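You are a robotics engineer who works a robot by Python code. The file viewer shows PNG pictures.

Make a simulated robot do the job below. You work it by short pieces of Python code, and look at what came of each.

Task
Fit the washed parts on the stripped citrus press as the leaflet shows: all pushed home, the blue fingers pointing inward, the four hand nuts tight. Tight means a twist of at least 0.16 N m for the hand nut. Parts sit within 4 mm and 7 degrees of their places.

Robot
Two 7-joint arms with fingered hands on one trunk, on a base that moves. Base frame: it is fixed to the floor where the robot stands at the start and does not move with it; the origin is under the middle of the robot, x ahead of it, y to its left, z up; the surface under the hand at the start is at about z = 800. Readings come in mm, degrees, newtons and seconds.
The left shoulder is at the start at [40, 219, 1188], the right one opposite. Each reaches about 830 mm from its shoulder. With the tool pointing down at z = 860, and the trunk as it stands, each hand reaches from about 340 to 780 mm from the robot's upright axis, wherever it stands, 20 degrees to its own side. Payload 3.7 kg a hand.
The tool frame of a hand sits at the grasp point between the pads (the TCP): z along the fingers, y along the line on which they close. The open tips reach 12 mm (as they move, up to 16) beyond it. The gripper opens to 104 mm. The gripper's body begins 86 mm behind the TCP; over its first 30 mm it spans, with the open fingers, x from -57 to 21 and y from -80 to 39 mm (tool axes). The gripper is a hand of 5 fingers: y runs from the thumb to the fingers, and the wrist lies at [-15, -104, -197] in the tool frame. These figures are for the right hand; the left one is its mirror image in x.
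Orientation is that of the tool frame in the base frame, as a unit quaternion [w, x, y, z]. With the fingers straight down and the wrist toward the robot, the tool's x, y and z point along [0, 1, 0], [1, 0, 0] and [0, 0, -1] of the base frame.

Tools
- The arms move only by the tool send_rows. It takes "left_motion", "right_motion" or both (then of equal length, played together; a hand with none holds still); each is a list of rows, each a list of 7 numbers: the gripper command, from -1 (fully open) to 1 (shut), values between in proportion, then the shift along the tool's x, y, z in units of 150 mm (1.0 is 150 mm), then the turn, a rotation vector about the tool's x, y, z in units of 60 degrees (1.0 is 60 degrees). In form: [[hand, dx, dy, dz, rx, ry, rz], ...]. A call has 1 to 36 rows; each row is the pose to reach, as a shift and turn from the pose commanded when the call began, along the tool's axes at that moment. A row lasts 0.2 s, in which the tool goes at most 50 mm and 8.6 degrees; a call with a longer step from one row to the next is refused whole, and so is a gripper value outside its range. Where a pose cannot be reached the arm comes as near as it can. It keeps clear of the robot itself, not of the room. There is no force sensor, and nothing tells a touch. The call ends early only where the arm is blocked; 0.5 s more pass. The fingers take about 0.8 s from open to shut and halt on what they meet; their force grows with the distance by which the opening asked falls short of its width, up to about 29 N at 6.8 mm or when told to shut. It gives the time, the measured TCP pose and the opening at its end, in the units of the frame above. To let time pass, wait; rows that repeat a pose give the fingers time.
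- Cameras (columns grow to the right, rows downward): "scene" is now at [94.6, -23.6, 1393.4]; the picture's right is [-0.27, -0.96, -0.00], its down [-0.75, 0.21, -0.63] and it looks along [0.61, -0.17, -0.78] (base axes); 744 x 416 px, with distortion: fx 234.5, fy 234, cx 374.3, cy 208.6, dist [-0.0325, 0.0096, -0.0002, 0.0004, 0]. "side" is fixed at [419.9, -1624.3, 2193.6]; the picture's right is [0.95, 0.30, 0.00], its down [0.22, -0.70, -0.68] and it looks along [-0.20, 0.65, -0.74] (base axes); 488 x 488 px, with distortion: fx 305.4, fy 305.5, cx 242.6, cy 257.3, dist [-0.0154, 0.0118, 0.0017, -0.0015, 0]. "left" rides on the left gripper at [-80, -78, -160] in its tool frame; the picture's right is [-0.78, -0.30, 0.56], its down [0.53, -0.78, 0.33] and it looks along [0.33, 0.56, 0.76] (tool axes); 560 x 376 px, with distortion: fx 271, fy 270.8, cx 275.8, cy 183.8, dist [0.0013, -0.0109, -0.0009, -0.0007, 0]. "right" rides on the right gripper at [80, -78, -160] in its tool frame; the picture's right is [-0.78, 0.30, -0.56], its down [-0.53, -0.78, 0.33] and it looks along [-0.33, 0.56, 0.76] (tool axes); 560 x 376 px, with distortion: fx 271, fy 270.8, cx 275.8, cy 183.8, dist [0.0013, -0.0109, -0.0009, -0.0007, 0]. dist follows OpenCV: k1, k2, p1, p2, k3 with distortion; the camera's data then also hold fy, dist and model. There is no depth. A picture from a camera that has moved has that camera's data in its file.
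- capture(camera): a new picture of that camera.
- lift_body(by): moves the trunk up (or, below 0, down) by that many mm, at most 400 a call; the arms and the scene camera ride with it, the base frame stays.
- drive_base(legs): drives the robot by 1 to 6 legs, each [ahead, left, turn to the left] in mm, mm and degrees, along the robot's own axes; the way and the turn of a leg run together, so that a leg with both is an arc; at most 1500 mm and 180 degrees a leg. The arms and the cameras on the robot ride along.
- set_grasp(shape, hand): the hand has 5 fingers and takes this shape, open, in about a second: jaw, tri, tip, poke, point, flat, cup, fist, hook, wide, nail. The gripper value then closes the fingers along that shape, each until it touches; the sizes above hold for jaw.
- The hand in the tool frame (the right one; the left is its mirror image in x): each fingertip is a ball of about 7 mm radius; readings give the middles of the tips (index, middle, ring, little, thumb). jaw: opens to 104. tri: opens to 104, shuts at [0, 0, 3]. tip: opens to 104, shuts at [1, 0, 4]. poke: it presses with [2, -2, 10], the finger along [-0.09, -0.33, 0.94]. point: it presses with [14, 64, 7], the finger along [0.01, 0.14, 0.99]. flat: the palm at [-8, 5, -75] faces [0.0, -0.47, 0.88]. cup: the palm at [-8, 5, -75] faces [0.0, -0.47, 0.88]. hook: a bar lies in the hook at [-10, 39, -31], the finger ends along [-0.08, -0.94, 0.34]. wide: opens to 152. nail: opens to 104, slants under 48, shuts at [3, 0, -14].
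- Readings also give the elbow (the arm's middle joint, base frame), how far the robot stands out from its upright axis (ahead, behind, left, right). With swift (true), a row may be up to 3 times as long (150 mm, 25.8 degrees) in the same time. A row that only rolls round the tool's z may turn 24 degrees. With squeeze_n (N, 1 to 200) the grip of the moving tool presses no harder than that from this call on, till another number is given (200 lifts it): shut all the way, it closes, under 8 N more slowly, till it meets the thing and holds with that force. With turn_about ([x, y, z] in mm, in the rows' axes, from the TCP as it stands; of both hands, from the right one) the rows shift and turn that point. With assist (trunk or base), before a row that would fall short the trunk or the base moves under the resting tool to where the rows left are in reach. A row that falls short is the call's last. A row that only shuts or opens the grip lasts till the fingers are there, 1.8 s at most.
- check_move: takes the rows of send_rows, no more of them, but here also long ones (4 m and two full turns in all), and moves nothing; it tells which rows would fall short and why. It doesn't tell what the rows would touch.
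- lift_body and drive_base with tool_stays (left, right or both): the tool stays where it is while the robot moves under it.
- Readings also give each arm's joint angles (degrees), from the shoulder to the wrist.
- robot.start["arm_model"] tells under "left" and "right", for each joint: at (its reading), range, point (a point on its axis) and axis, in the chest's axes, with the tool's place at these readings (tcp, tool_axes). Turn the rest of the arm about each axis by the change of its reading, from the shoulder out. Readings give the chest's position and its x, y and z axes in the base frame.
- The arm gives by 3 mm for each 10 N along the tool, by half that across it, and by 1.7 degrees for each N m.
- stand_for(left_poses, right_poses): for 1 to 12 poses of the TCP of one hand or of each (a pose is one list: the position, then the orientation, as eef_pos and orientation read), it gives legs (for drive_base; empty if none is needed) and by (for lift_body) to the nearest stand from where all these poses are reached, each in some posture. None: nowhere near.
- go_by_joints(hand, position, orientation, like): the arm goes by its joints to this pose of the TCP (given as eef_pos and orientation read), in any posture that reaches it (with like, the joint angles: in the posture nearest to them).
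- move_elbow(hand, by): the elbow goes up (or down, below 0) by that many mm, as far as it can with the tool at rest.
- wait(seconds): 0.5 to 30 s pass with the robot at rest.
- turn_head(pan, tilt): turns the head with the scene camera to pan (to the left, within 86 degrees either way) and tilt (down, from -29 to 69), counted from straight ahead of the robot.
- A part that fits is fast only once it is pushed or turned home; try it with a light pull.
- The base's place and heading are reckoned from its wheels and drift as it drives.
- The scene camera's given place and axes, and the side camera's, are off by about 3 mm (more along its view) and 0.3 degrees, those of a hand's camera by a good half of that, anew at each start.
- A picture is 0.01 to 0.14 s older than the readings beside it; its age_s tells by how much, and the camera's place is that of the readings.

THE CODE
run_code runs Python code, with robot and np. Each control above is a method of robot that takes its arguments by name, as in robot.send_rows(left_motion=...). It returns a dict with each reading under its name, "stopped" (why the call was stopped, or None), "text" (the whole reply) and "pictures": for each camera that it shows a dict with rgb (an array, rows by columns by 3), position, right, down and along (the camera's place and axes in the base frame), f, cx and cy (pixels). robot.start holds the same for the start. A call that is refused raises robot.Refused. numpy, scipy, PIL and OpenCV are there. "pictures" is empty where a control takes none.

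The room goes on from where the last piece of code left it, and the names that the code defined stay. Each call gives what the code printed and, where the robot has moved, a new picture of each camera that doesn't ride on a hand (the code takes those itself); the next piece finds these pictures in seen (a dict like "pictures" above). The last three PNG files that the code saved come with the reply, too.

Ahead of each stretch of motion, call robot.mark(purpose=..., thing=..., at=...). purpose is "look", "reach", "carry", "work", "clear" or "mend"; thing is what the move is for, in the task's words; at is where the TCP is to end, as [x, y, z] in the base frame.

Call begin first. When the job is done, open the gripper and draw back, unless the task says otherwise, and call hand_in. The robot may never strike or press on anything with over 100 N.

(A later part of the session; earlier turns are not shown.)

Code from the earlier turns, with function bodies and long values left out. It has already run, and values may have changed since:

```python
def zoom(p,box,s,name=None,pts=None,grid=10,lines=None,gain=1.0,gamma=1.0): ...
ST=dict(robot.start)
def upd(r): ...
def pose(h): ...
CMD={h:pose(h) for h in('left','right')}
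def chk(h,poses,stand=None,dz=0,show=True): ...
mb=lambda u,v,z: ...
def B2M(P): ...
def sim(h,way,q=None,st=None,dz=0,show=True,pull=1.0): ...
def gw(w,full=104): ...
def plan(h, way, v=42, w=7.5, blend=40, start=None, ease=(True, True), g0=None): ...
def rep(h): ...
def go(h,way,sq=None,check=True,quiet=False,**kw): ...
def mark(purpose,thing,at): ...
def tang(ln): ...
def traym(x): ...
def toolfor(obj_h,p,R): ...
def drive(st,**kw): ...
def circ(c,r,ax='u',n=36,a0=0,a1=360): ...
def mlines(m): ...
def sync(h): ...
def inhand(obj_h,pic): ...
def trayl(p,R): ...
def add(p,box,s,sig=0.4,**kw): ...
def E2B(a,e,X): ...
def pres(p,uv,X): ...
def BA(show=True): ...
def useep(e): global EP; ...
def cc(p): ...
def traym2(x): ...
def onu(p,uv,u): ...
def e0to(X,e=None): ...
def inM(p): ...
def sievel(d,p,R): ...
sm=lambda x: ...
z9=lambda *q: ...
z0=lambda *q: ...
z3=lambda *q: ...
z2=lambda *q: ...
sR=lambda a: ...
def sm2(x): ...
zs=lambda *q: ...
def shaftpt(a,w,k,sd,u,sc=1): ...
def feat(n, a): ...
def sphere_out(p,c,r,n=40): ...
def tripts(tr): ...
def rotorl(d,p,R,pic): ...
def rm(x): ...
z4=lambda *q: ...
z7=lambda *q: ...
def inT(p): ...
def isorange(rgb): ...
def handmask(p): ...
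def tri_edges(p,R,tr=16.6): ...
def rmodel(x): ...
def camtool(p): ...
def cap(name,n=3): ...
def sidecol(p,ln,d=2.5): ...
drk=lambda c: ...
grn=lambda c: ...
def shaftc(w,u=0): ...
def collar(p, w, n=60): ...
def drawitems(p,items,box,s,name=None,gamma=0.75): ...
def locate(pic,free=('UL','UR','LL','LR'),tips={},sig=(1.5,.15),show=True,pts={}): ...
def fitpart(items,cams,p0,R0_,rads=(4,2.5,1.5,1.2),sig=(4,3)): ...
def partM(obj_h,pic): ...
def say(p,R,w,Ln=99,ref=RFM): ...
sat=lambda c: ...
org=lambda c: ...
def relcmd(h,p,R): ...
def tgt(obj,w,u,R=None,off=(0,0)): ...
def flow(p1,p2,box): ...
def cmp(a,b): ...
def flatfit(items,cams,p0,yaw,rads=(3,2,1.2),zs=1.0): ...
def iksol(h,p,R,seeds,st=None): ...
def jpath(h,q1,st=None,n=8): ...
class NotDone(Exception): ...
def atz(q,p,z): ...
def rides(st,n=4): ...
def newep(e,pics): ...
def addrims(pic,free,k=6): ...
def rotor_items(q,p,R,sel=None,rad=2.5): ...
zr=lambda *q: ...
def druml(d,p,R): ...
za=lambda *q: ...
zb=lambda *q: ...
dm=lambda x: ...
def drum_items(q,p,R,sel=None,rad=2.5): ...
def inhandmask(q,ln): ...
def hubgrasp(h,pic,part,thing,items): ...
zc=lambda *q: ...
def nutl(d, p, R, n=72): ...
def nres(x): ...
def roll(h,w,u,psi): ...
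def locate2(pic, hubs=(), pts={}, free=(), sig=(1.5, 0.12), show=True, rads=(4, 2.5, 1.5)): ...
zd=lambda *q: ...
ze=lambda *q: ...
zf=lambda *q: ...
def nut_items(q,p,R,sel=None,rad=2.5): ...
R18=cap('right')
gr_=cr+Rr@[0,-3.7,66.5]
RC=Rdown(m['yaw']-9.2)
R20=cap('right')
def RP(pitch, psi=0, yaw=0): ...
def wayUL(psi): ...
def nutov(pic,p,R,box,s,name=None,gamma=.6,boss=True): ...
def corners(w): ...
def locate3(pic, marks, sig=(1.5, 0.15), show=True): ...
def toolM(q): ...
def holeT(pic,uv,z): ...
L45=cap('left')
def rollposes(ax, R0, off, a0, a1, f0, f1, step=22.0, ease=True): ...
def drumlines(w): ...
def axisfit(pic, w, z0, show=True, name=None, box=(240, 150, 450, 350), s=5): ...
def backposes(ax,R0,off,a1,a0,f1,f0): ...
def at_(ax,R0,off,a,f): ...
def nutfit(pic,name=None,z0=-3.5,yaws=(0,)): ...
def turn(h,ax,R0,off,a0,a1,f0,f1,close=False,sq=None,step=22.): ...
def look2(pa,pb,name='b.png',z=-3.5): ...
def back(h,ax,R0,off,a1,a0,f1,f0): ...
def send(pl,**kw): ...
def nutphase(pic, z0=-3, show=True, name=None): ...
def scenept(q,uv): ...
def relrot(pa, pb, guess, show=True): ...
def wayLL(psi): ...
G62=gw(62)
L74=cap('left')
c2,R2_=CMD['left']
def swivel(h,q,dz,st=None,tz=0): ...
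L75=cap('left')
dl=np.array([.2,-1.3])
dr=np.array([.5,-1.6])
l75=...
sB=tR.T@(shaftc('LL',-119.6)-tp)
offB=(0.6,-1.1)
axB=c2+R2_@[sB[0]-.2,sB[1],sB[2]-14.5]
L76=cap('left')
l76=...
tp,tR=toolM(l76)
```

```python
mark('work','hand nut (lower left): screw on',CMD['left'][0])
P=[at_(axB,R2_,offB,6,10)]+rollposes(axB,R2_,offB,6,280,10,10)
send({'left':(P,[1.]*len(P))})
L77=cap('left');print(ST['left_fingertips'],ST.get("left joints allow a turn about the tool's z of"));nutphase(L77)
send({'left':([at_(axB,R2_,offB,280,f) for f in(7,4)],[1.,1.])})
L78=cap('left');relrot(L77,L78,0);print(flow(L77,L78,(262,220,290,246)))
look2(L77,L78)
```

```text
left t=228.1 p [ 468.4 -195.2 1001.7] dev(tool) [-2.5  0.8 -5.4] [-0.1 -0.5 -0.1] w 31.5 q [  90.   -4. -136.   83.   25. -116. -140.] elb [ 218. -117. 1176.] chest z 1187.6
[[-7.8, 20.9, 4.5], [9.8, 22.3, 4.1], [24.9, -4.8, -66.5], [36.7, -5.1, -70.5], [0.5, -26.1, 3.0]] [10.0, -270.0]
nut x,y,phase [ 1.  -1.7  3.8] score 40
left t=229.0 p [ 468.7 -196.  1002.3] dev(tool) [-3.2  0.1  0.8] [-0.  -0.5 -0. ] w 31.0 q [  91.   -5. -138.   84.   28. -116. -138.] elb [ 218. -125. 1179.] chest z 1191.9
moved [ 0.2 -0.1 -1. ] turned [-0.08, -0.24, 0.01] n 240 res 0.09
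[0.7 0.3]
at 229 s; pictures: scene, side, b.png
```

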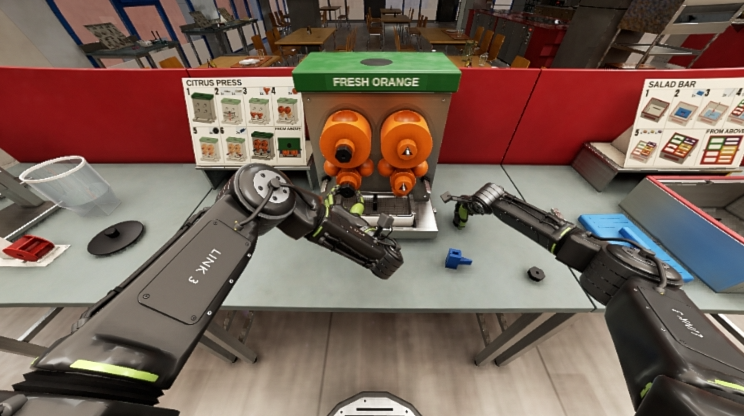

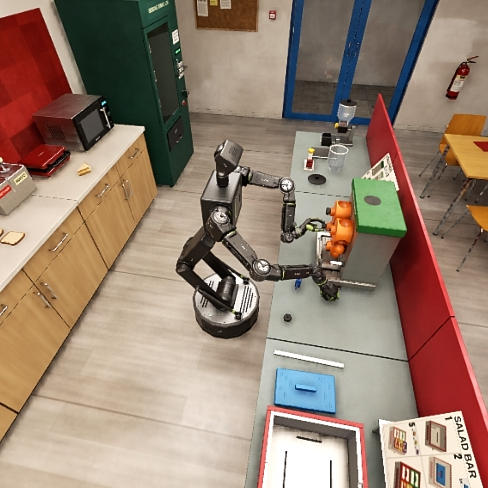

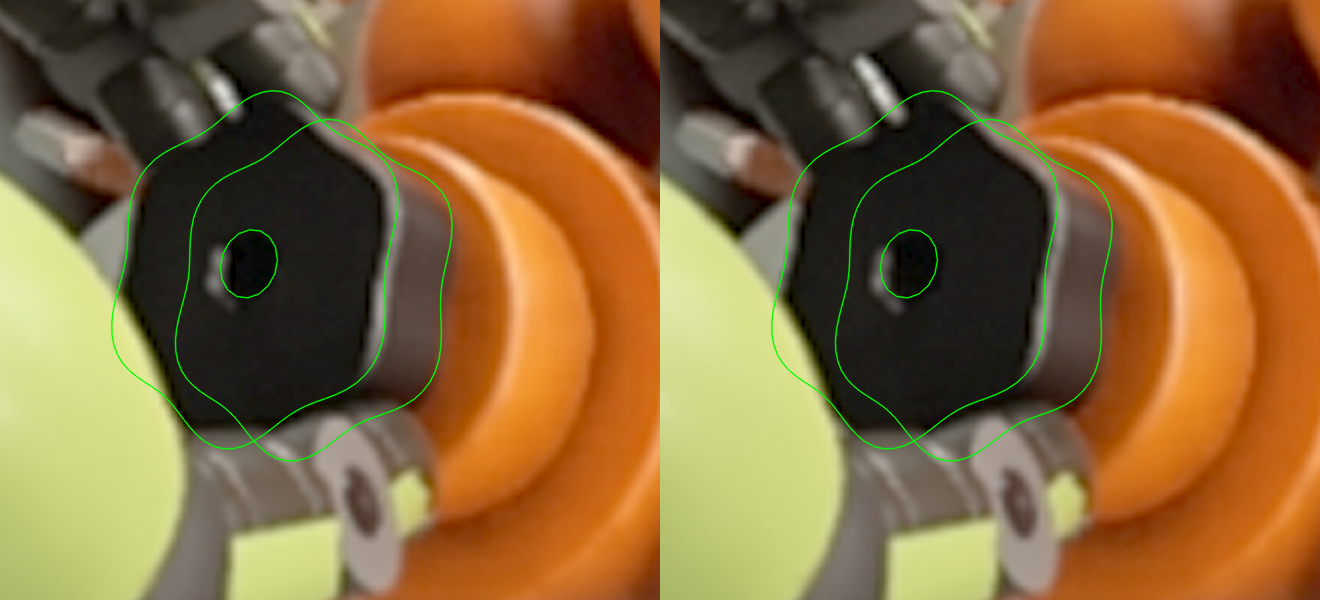

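```python
GH=gw(30)
def stroke(h,ax,R0,off,a0,a1,f0,f1,close=True,step=22.):
    P=rollposes(ax,R0,off,a0,a1,f0,f1,step=step);G=[GH]*len(P)
    if close: P=[CMD[h]]+P;G=[GH]+G
    send({h:(P,G)},squeeze_n=16)
pics=[]
fB=6.5;cnt=280
for k in range(2):
    back('left',axB,R2_,offB,280,40,fB,fB+.5);fB+=.5
    pa=cap('left',1);x=nutphase(pa);print('  q',np.round(ST['left_joint angles']),ST.get("left joints allow a turn about the tool's z of"))
    assert abs(x[0]-.5)<3 and abs(x[1]+.8)<3 and abs(x[2])<10
    stroke('left',axB,R2_,offB,40,280,fB,fB+.8);fB+=.8;cnt+=240
    pb=cap('left',1);x=nutphase(pb);print('  count',cnt,[ST['left_fingertips'][i] for i in(0,1,4)]);pics+=[pa,pb]
    assert abs(x[2])<7
look2(pics[0],pics[1],'a.png');look2(pics[2],pics[3],'b.png')
```

```text
nut x,y,phase [ 0.4 -3.   3.5] score 56
  q [ 12.   8. -21.  94.  -0.  16. -33.] [250.0, -40.0]
left t=236.6 p [ 469.7 -196.8 1000.9] dev(tool) [-2.  -1.  -2.1] [-0.2 -0.1  0.2] w 33.6 q [  90.   -4. -136.   83.   25. -116. -140.] elb [ 218. -120. 1176.] chest z 1193.9
nut x,y,phase [ 1.1 -1.   5.1] score 41
  count 520 [[-8.2, 21.8, 3.1], [8.9, 23.1, 3.6], [-0.6, -24.7, 3.1]]
nut x,y,phase [ 1.  -2.5  5.2] score 58
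  q [ 12.   8. -20.  94.  -3.  17. -29.] [250.0, -30.0]
left t=244.2 p [ 471.3 -197.  1002.7] dev(tool) [-3.8 -1.1 -1.8] [ 0.2 -0.5  0. ] w 33.3 q [  89.   -4. -135.   83.   24. -116. -140.] elb [ 221. -113. 1176.] chest z 1194.8
nut x,y,phase [ 1.7 -1.1  2.5] score 37
  count 760 [[-8.4, 22.2, 3.3], [8.1, 23.3, 3.2], [-1.6, -25.1, 2.9]]
at 244 s; pictures: scene, side, a.png, b.png
```

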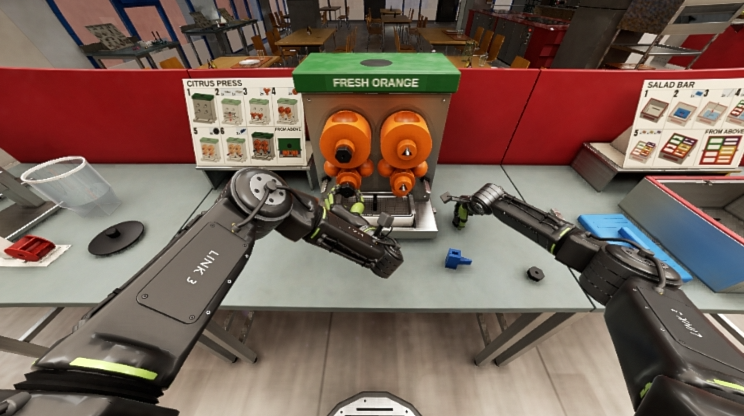

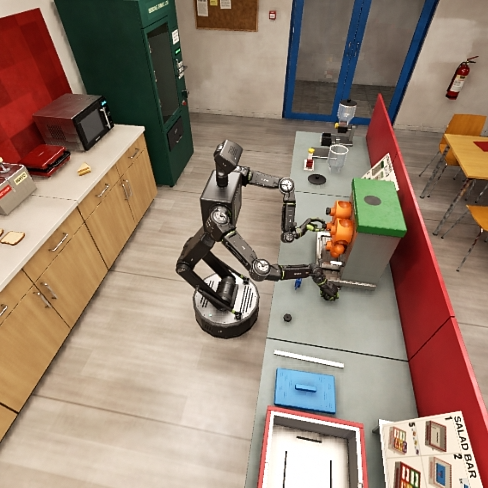

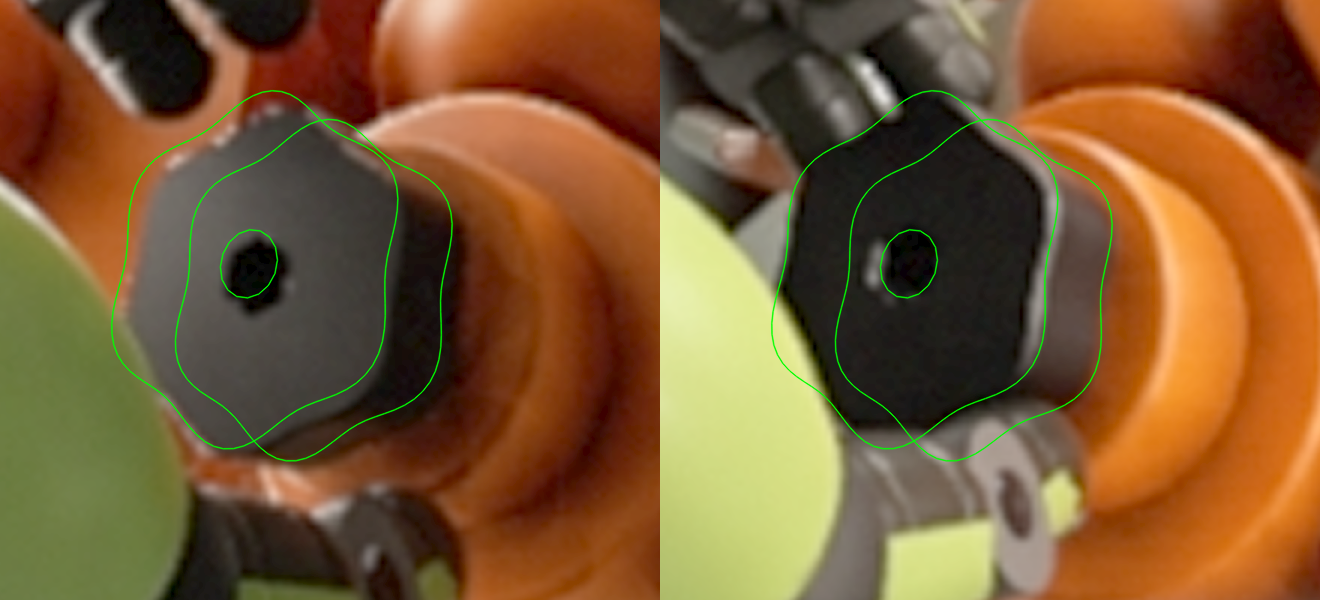

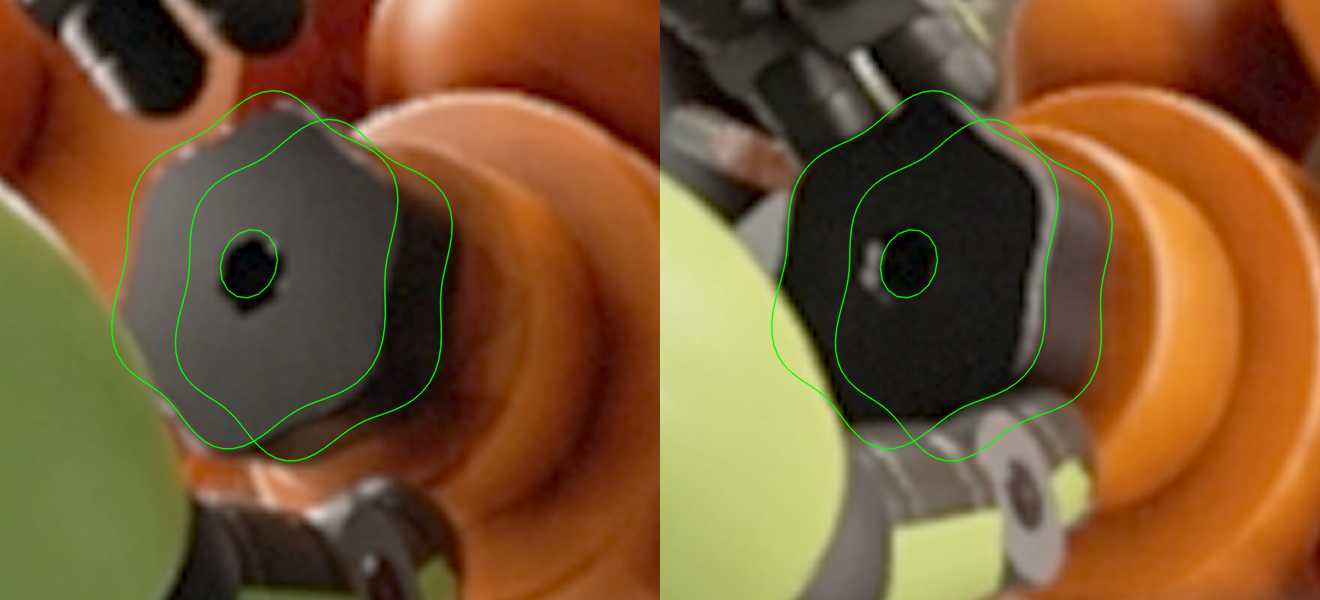

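```python
back('left',axB,R2_,offB,280,43,fB,fB)
pa=cap('left',1);x0=nutphase(pa)
stroke('left',axB,R2_,offB,43,178,fB,fB+.5);fB+=.5;cnt+=135
pb=cap('left',1);x=nutphase(pb);print('  count',cnt,[ST['left_fingertips'][i] for i in(0,1,4)]);look2(pa,pb,'a.png')
assert abs(x[2]-x0[2])<7 and abs(x[0]-.5)<3.5
stroke('left',axB,R2_,offB,178,280,fB,fB+.3,close=False);fB+=.3;cnt+=102
pc=cap('left',1);x=nutphase(pc);print('  count',cnt,[ST['left_fingertips'][i] for i in(0,1,4)]);look2(pb,pc,'b.png')
```

```text
nut x,y,phase [ 0.7 -1.3 -0.7] score 56
left t=251.0 p [ 471.4 -194.8  999.2] dev(tool) [-0.8 -2.  -1.9] [ 0.4 -0.2 -0.5] w 34.4 q [ 80.  28. -94. 106.  25. -77. -90.] elb [ 169.   41. 1137.] chest z 1191.6
nut x,y,phase [ 1.2 -1.3 -3.5] score 37
  count 895 [[-8.2, 23.3, 2.4], [9.8, 23.0, 2.7], [-0.4, -25.6, 3.3]]
left t=252.7 p [ 472.2 -198.5 1000.9] dev(tool) [-2.3 -3.  -1.9] [ 0.1 -0.3 -0.3] w 34.1 q [  90.   -3. -135.   83.   24. -116. -140.] elb [ 218. -117. 1175.] chest z 1190.0
nut x,y,phase [1.3 0.1 0.6] score 40
  count 997 [[-7.7, 23.3, 4.4], [9.1, 23.8, 3.2], [0.5, -24.6, 3.1]]
at 253 s; pictures: scene, side, a.png, b.png
```

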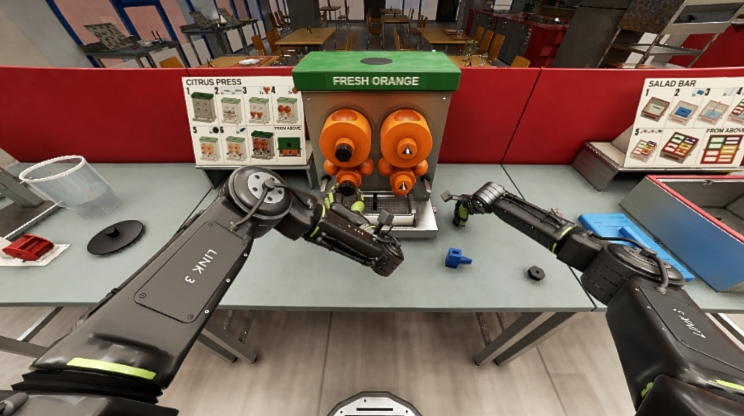

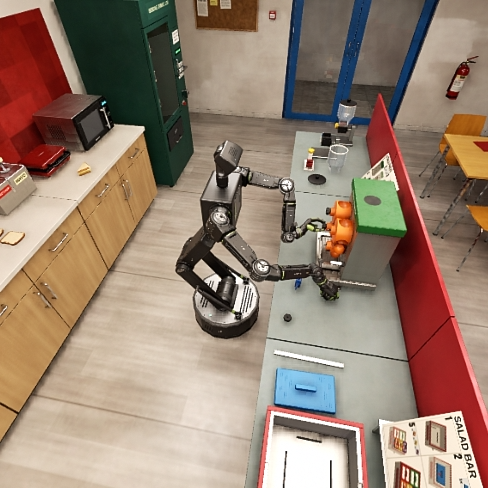

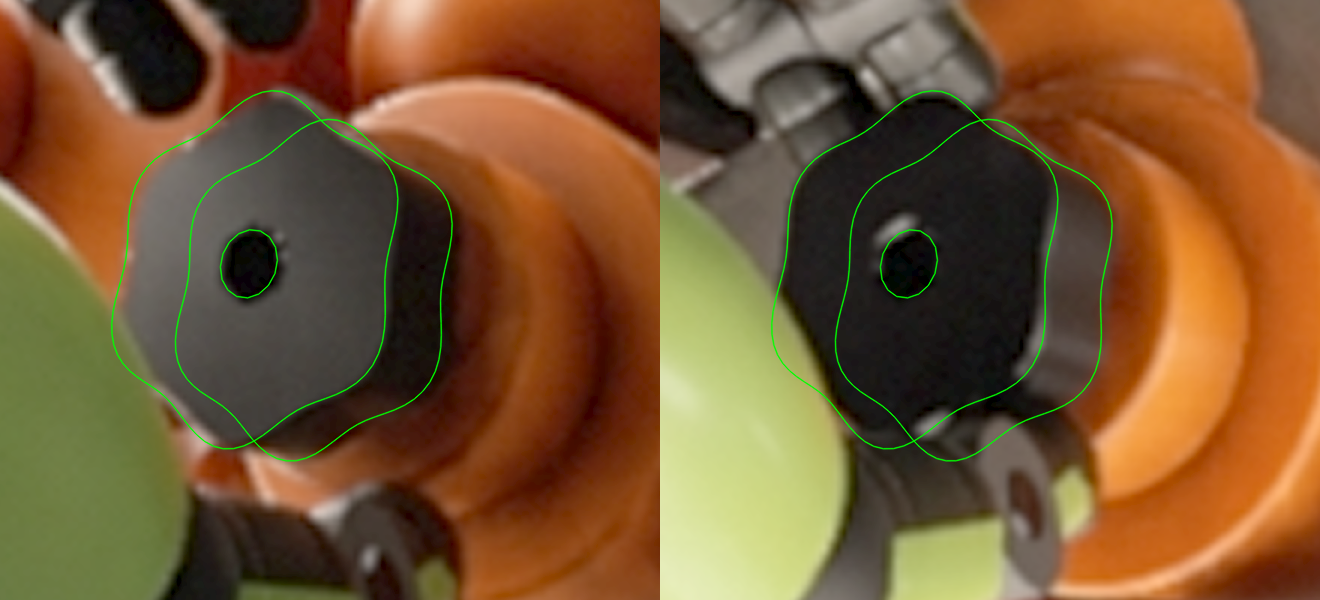

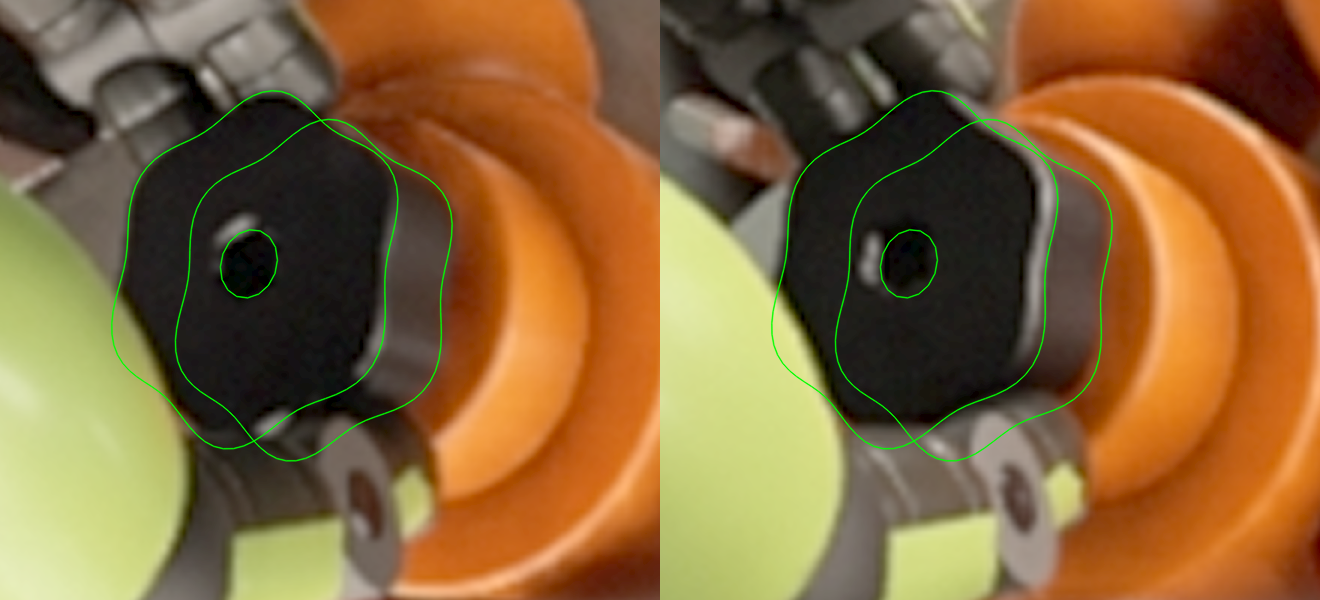

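```python
back('left',axB,R2_,offB,280,40,fB,fB)
pa=cap('left',1);x0=nutphase(pa)
stroke('left',axB,R2_,offB,40,180,fB,fB+.5);fB+=.5;cnt+=140;aB=180
pb=cap('left',1);x=nutphase(pb);print('  count',cnt,[ST['left_fingertips'][i] for i in(0,1,4)]);look2(pa,pb,'a.png')
assert abs(x[2]-x0[2])<7 and abs(x[0]-.5)<3.5
stroke('left',axB,R2_,offB,aB,aB+38,fB,fB,close=False,step=10);aB+=38;cnt+=38
pc=cap('left');x=nutphase(pc);print('  count',cnt,[ST['left_fingertips'][i] for i in(0,1,4)]);look2(pb,pc,'b.png')
```

```text
nut x,y,phase [ 0.3 -2.7  1.7] score 58
left t=259.6 p [ 470.6 -195.7 1000.2] dev(tool) [-0.  -3.  -3.6] [ 0.5 -0.2 -0.1] w 34.0 q [ 79.  27. -94. 106.  24. -78. -91.] elb [ 168.   41. 1138.] chest z 1192.2
nut x,y,phase [ 0.2 -0.6 -5. ] score 42
  count 1137 [[-7.6, 23.7, 4.5], [8.6, 24.1, 2.9], [-3.2, -24.8, 3.4]]
left t=261.1 p [ 472.7 -194.2 1001.4] dev(tool) [-2.8 -2.4 -1.4] [ 0.5 -0.6 -0.6] w 33.9 q [  86.   15. -106.   97.   26.  -98. -109.] elb [ 201.  -24. 1164.] chest z 1192.4
nut x,y,phase [ 2.2 -1.2 19.5] score 35
  count 1175 [[-9.6, 21.5, 2.6], [10.2, 23.8, 3.0], [-6.0, -24.2, 3.2]]
at 261 s; pictures: scene, side, a.png, b.png
```

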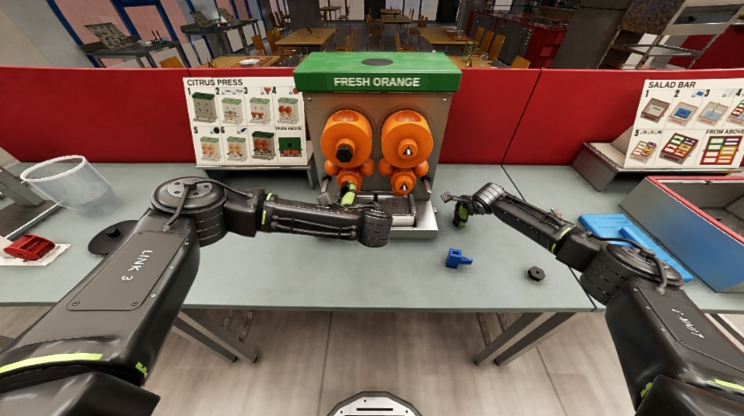

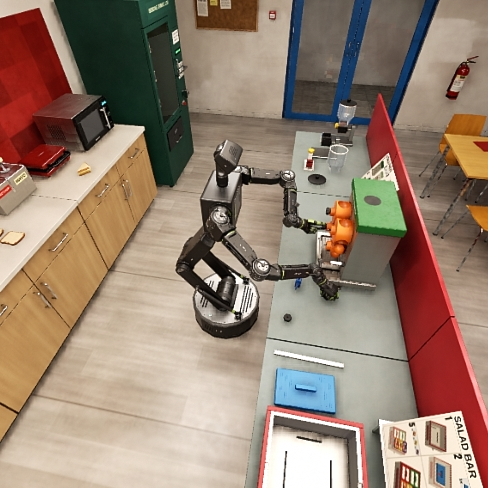

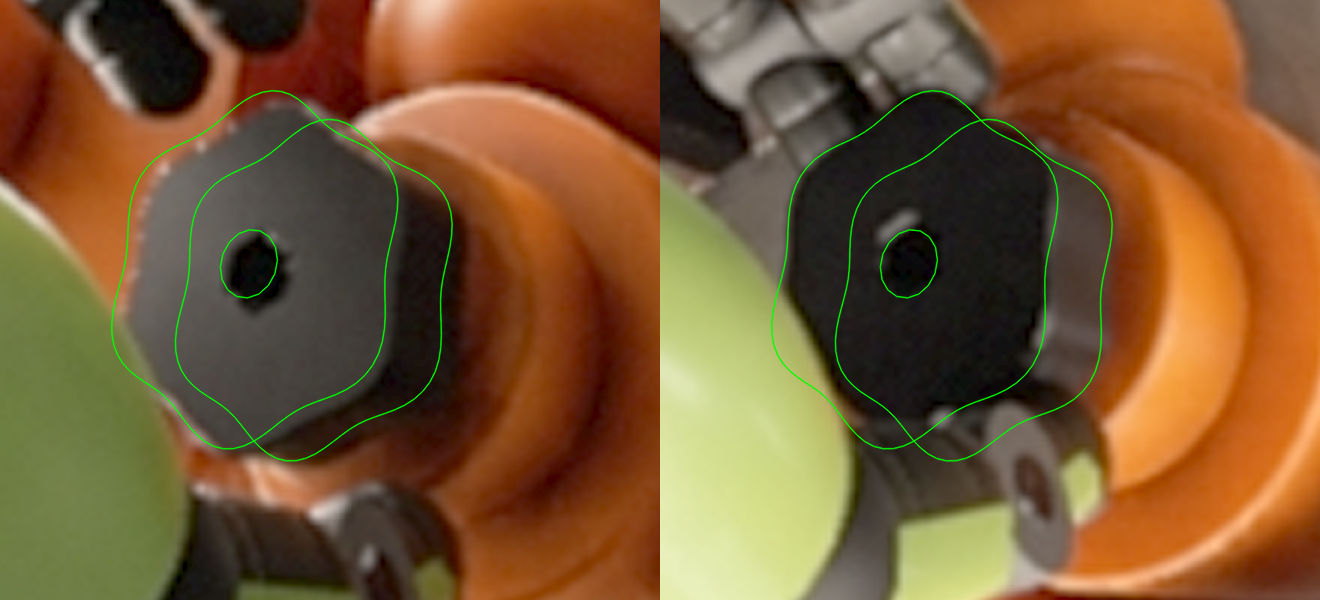

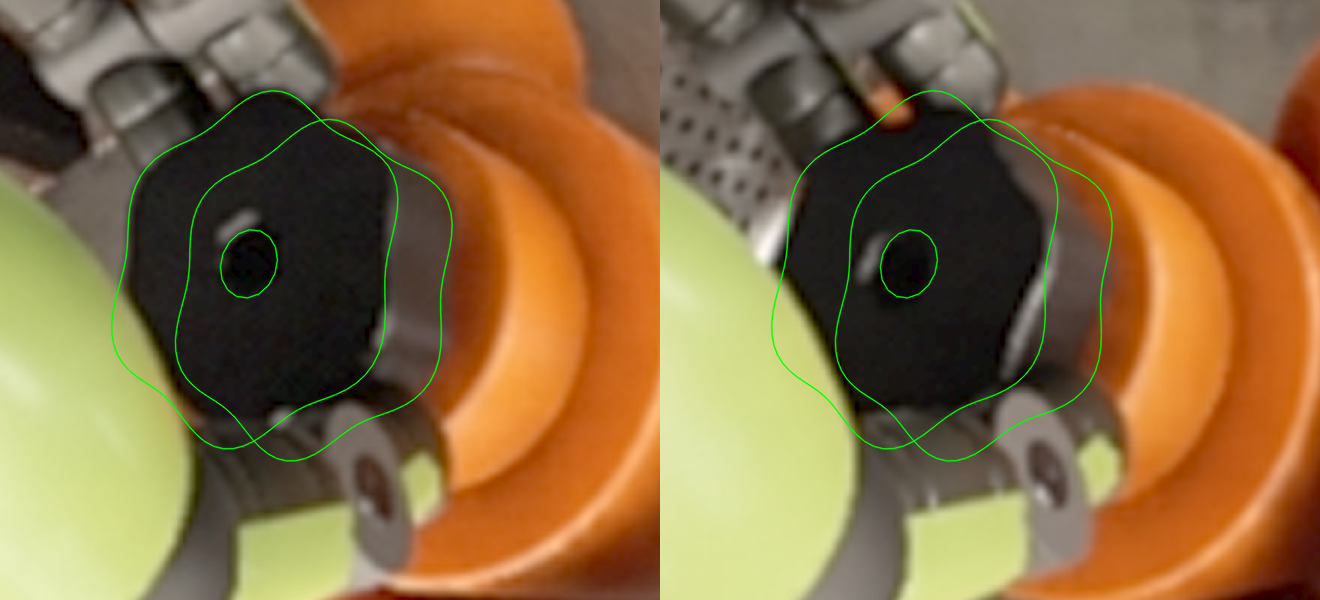

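```python
mark('clear','hand nut (lower left)',at_(axB,R2_,offB,60,-25)[0])
send({'left':([CMD['left']],[G62])},check=False)
pd=cap('left');x=relrot(pc,pd,0);print('twist about %.2f N m'%(x[5]/1.7));nutphase(pd);look2(pc,pd)
S79=cap('scene')
# plan of the right hand
def wayUR(psi): return [(gr_+[0,0,45],RC),(mb(-195,-205,990),RP(50,psi*.35,-5)),(mb(*shaftc('UR',-185))+[0,0,-15],RP(85,psi*.9)),(mb(*shaftc('UR',-168)),RP(90,psi))]
q=sim('right',wayUR(-90))
q2=sim('right',[roll('right','UR',-168,a) for a in range(-120,-301,-30)],q=q)
q2=sim('right',[roll('right','UR',-128,a) for a in range(-270,31,30)],q=q2)
zoom(S79,(160,130,330,250),7,'c.png',grid=20,gamma=.8)
```

```text
left t=263.2 p [ 471.9 -195.7  998.4] dev(tool) [ 0.2 -0.9 -2.4] [ 0.3 -0.3 -0.3] w 60.8 q [  85.   15. -107.   97.   26.  -98. -110.] elb [ 205.  -22. 1164.] chest z 1192.0
moved [ 2.4  0.8 -1.5] turned [-0.15, 0.58, 0.47] n 244 res 0.19
twist about 0.27 N m
nut x,y,phase [-1.  -2.8 16.9] score 57
   [ 573. -555.  863.] [ 68.  39. -77.  67.  49. -55.  46.] elb [ 216. -710. 1102.] err 0.0 maxstep 3
   [ 435. -487.  990.] [ 50.  66. -75. 127. -23. -47.  70.] elb [ 104. -819. 1102.] err 0.0 maxstep 9
   [ 430. -360. 1096.] [ 73.  53. -88. 127. -22. -37.  17.] elb [ 178. -771. 1133.] err 0.0 maxstep 5
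   [ 447. -358. 1111.] [ 79.  52. -91. 124. -18. -36.   8.] elb [ 188. -766. 1154.] err 0.0 maxstep 5
   [ 447. -358. 1111.] [ 104.   47. -110.  125.   14.  -42.  -25.] elb [ 205. -743. 1242.] err 0.0 maxstep 6
   [ 447. -358. 1111.] [ 117.   35. -118.  122.   38.  -53.  -51.] elb [ 216. -693. 1308.] err 0.0 maxstep 5
   [ 447. -358. 1111.] [ 122.   23. -121.  118.   52.  -68.  -72.] elb [ 225. -629. 1343.] err 0.0 maxstep 5
   [ 447. -358. 1111.] [ 122.   11. -124.  112.   58.  -84.  -89.] elb [ 231. -563. 1351.] err 0.0 maxstep 3
   [ 447. -358. 1111.] [ 121.   -1. -131.  107.   59.  -97. -105.] elb [ 229. -502. 1346.] err 0.0 maxstep 3
   [ 447. -358. 1111.] [ 119.  -10. -140.  104.   57. -107. -121.] elb [ 224. -453. 1330.] err 0.0 maxstep 3
   [ 447. -358. 1111.] [ 119.  -11. -144.  105.   48. -112. -145.] elb [ 224. -450. 1328.] err 27.7 maxstep 5
   [ 487. -353. 1111.] [ 113.   -4. -136.   96.   46. -108. -131.] elb [ 245. -480. 1301.] err 0.0 maxstep 3
   [ 487. -353. 1111.] [ 112.    5. -123.   99.   48. -101. -117.] elb [ 254. -530. 1299.] err 0.0 maxstep 2
   [ 487. -353. 1111.] [ 109.   16. -112.  104.   48.  -90. -103.] elb [ 256. -588. 1287.] err 0.0 maxstep 3
   [ 487. -353. 1111.] [ 104.   28. -101.  109.   46.  -77.  -89.] elb [ 251. -649. 1256.] err 0.0 maxstep 2
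   [ 487. -353. 1111.] [ 94.  38. -92. 114.  40. -60. -74.] elb [ 235. -702. 1210.] err 0.0 maxstep 3
   [ 487. -353. 1111.] [ 79.  45. -80. 116.  27. -43. -54.] elb [ 211. -737. 1151.] err 0.0 maxstep 4
   [ 487. -353. 1111.] [ 55.  45. -60. 115.   6. -28. -29.] elb [ 179. -739. 1066.] err 0.0 maxstep 5
   [ 487. -353. 1111.] [ 30.  29. -34. 112. -11. -15. -15.] elb [ 126. -677.  955.] err 0.0 maxstep 6
   [ 487. -353. 1111.] [ 17.   4. -17. 107. -15.   0. -11.] elb [  64. -556.  894.] err 0.0 maxstep 5
   [ 487. -353. 1111.] [ 12. -19.  -6. 101. -10.  13. -10.] elb [  22. -440.  903.] err 0.0 maxstep 5
   [ 487. -353. 1111.] [ 14. -20. -15.  97.  53.  30. -50.] elb [  29. -433.  908.] err 0.0 maxstep 17
at 263 s; pictures: scene, side, b.png, c.png
```

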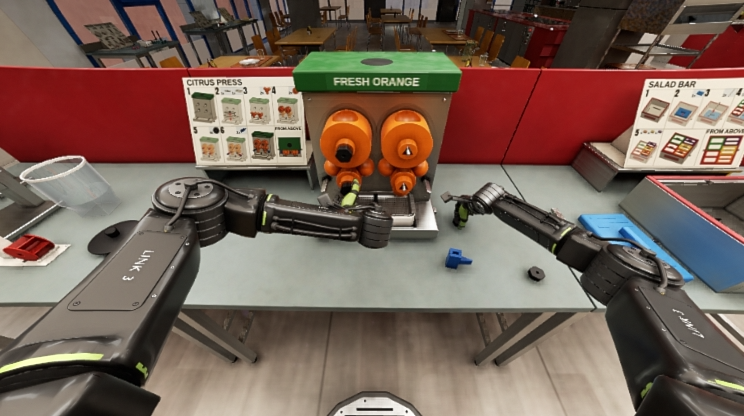

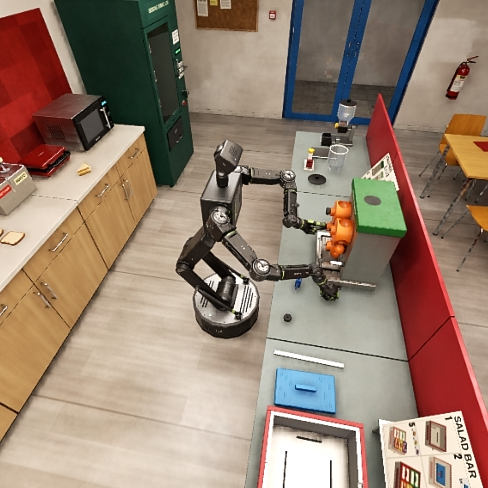

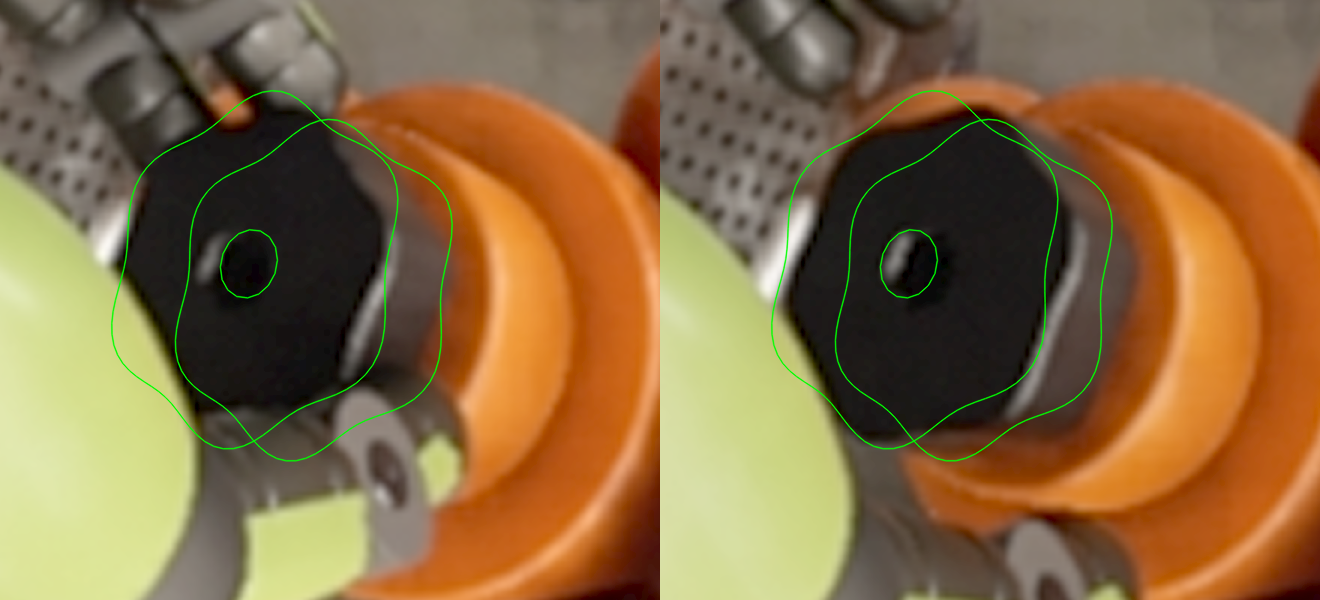

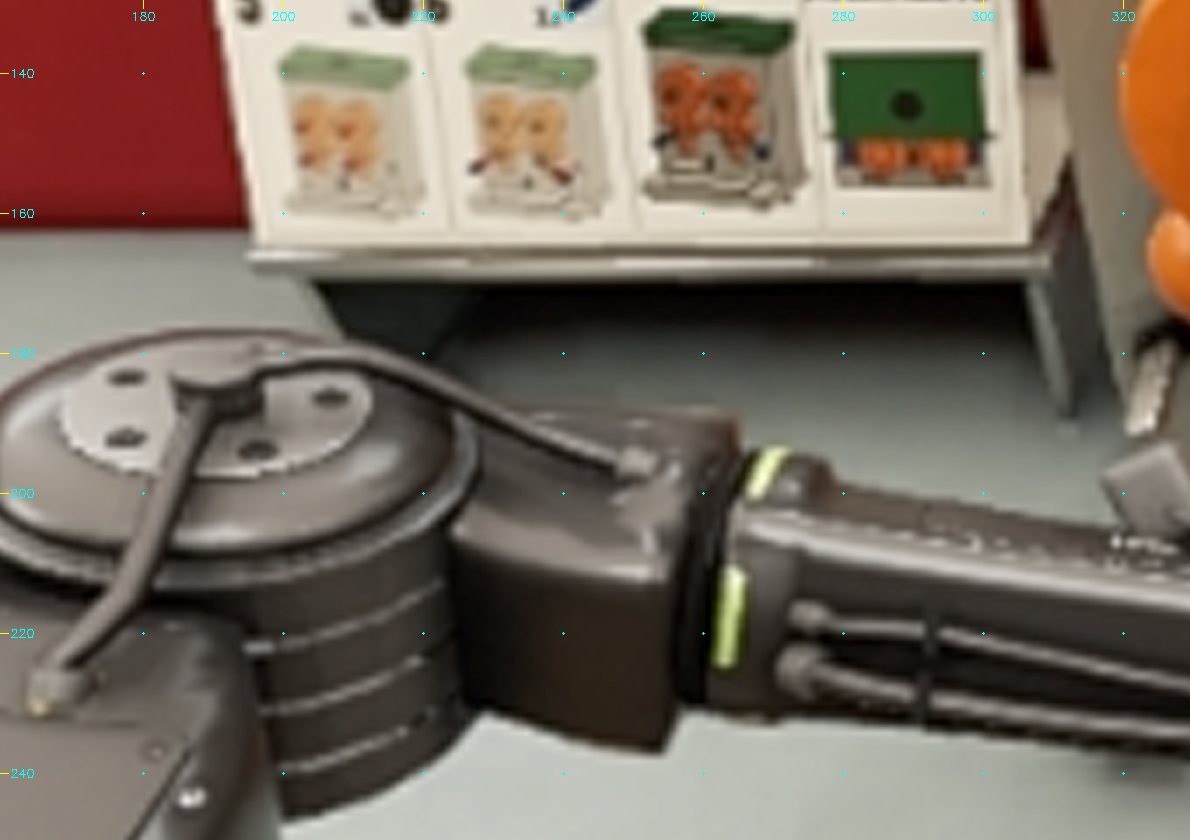

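```python
P1=[at_(axB,R2_,offB,218,4),at_(axB,R2_,offB,214,-14),at_(axB,R2_,offB,206,-26)]
P2=rollposes(axB,R2_,offB,206,70,-26,-26)
wL=[(mb(-185,170,1000),RP(72,50,6)),(mb(-165,300,965),RP(30,12,18)),(mb(-140,345,945),RP(12,0,24))]
q=sim('left',P1+P2[-1:]+wL)
wR=wayUR(-100)
print(len(plan('left',wL,start=P2[-1],v=44,w=8)[0]),len(plan('right',wR,v=44,w=8)[0]))
print(ST['right_width'],ST['right_fingertips'],B2M(pose('right')[0]))
R21=cap('right');look2(R20,R21)
```

```text
[ 468. -195.  998.] [  85.   14. -107.   97.   26.  -98. -110.] elb [ 205.  -24. 1160.] err 0.0 maxstep 1
   [ 450. -198.  998.] [  85.   16. -106.  102.   26. -100. -106.] elb [ 202.  -15. 1157.] err 0.0 maxstep 5
   [ 438. -199.  998.] [  84.   19. -103.  107.   26.  -98. -101.] elb [ 196.   -0. 1153.] err 0.0 maxstep 3
   [ 438. -201.  998.] [ 16.  26. -34. 108. -19.  -4. -24.] elb [-18.  23. 918.] err 0.0 maxstep 5
   [ 401. -113. 1000.] [  5.  31. -19. 121.  -6. -18. -11.] elb [-74.  43. 919.] err 0.0 maxstep 3
   [406.  18. 965.] [ 16.  15.   1. 118.   1. -68.   8.] elb [ -5. -24. 903.] err 0.0 maxstep 5
   [426.  66. 945.] [ 30.  12.   3. 101.  -5. -86.  17.] elb [ 68. -30. 935.] err 0.0 maxstep 4
16 20
32.3 [[8.7, 23.0, 4.1], [-8.9, 22.1, 3.9], [-24.8, -4.1, -66.1], [-37.6, -6.9, -69.8], [0.0, -25.8, 2.3]] [ -64.8 -288.8  816.8]
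Traceback (most recent call last):
  File "code113", line 9, in look2
    Image.fromarray(np.hstack([nutov(p,o,rv([0,0,0]),box,6) for p in(pa,pb)])).save(name)
                               ~~~~~^^^^^^^^^^^^^^^^^^^^^^^
  File "code94", line 3, in nutov
    q=inT(pic);ls=nutl(NUT,p,R,96);ls=[ls[0],ls[1],xf(circ([0,0,0],NH,'z',16),p,R)]
  File "code44", line 4, in inT
    h=p['name'];q=corr(dict(vcam(h,np.zeros(3),np.eye(3)),rgb=p['rgb']),CAL[h]);return q
                            ~~~~^^^^^^^^^^^^^^^^^^^^^^^^^
  File "code11", line 9, in vcam
    q=dict(L0 if h=='left' else R0);q['position']=np.array(p)+R@CAMT[h][0];q['right'],q['down'],q['along']=CAMT[h][1]@R.T;return q
ValueError: dictionary update sequence element #0 has length 3; 2 is required
at 263 s; pictures: none, as the robot has not moved
```

```python
R0=dict(R18)
look2(R20,R21)
mark('clear','hand nut (lower left)',wL[-1][0])
send({'left':(P1+P2,[G62]*(len(P1)+len(P2)))},quiet=True)
mark('carry','hand nut (upper right)',wR[-1][0])
send({'left':plan('left',wL,v=44,w=8),'right':plan('right',wR,v=44,w=8)},squeeze_n=20)
R22=cap('right');L80=cap('left');print(ST['right_fingertips'],ST.get("right joints allow a turn about the tool's z of"))
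zoom(R22,(0,0,560,376),2,'a.png',grid=0,gamma=.8);zoom(L80,(0,0,560,376),2,'c.png',grid=0,gamma=.8);look2(R21,R22)
```

```text
left t=271.0 p [423.6  63.1 945.5] dev(tool) [-1.1 -3.3 -1.2] [-0.2 -0.2  0. ] w 60.8 q [ 30.  13.   3. 102.  -4. -86.  18.] elb [ 61. -29. 932.] chest z 1190.9
right t=271.0 p [ 446.4 -356.4 1110.1] dev(tool) [ 0.8  1.4 -0.3] [ 0.1  0.1 -0.1] w 32.5 q [ 89.  51. -99. 125.  -6. -38.  -3.] elb [ 198. -760. 1189.] chest z 1190.9
[[8.0, 22.9, 4.1], [-8.9, 22.1, 3.9], [-24.8, -4.1, -66.1], [-37.6, -6.9, -69.8], [-0.3, -26.3, 2.7]] [190.0, -140.0]
at 271 s; pictures: scene, side, a.png, c.png, b.png
```

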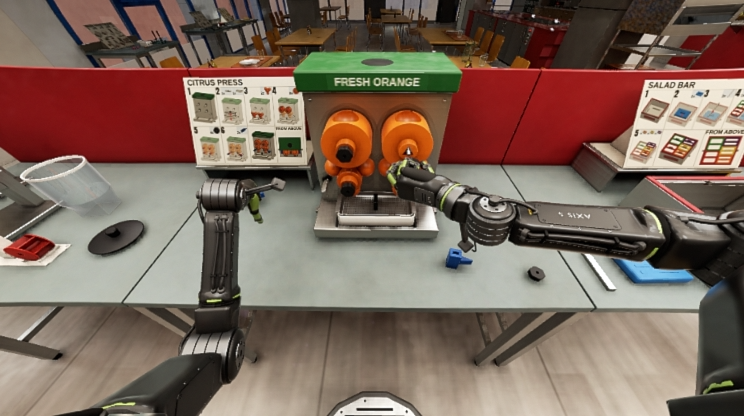

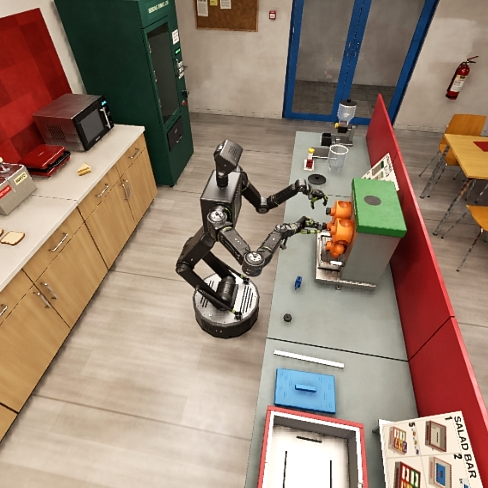

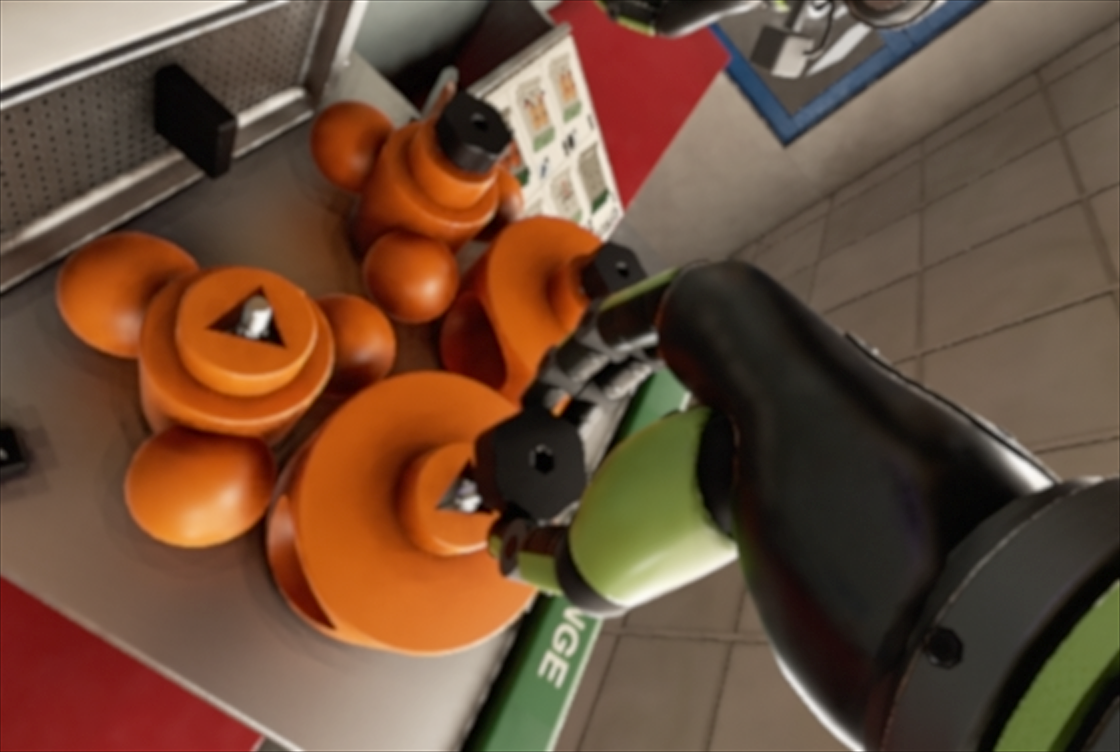

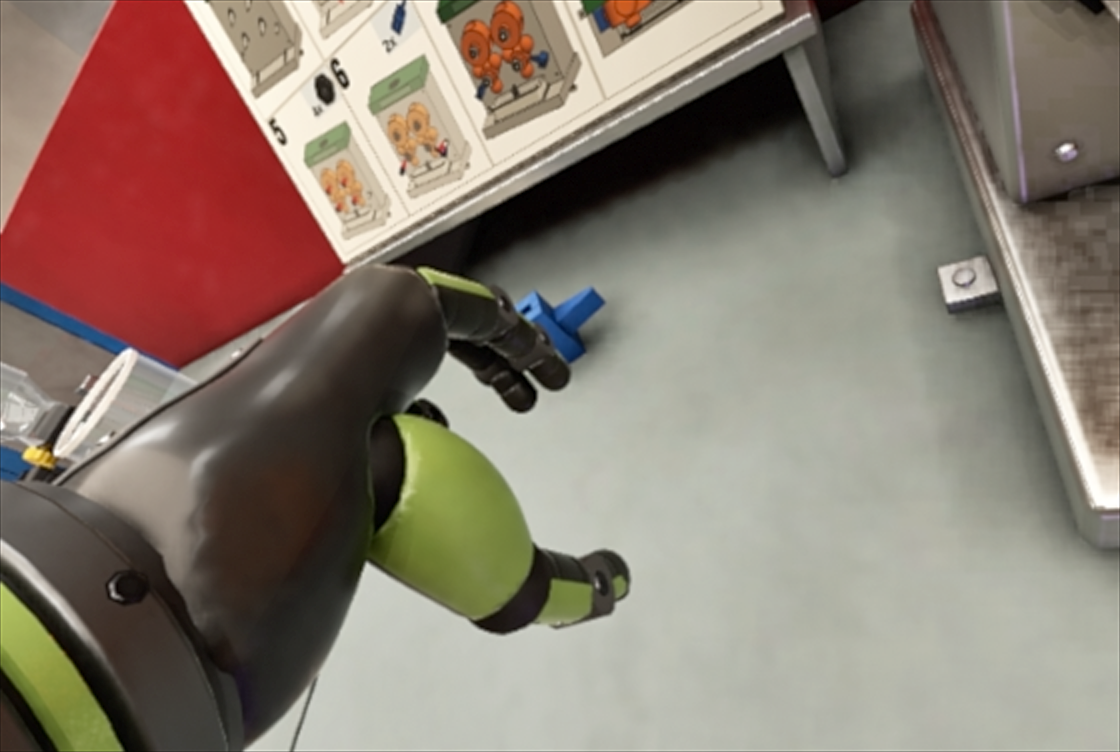

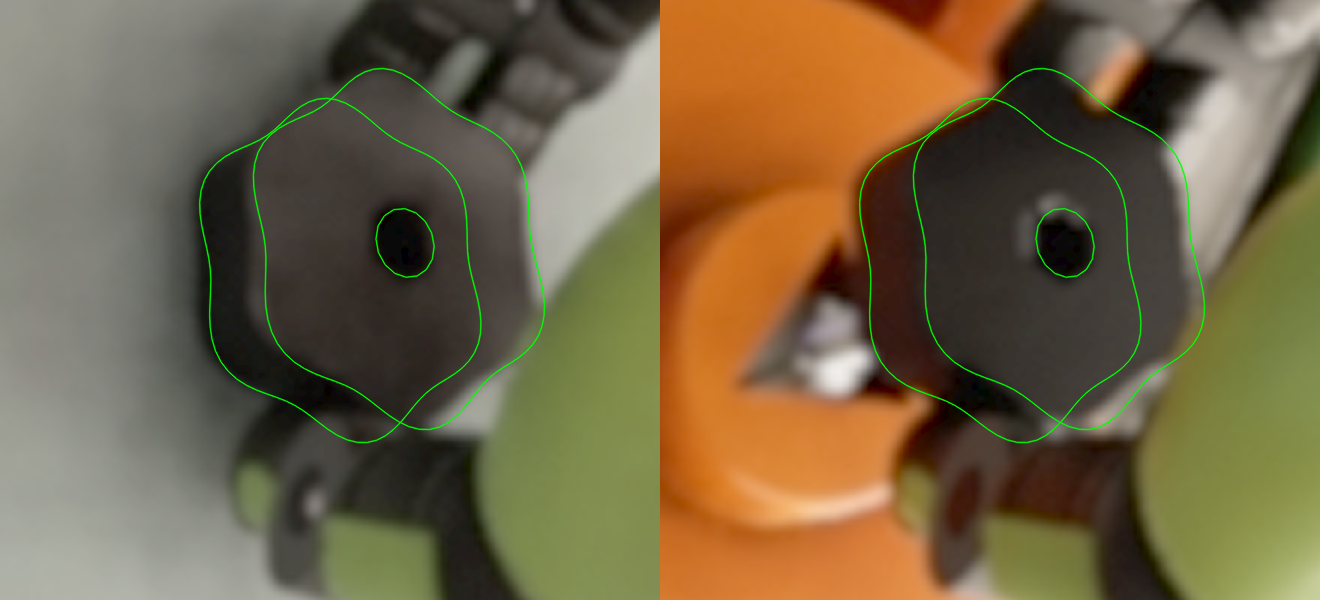

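```python
zoom(R22,(95,130,155,185),15,'a.png',gamma=.8);zoom(R22,(205,220,260,270),16,'b.png',gamma=.7);zoom(R22,(195,35,335,170),7,'c.png',gamma=.6)
print(chk('right',rollposes(CMD['right'][0],RP(90,0),(0,0),-100,-280,0,0)))
```

```text
every row is in reach
every row is in reach
at 271 s; pictures: scene, side, a.png, b.png, c.png
```

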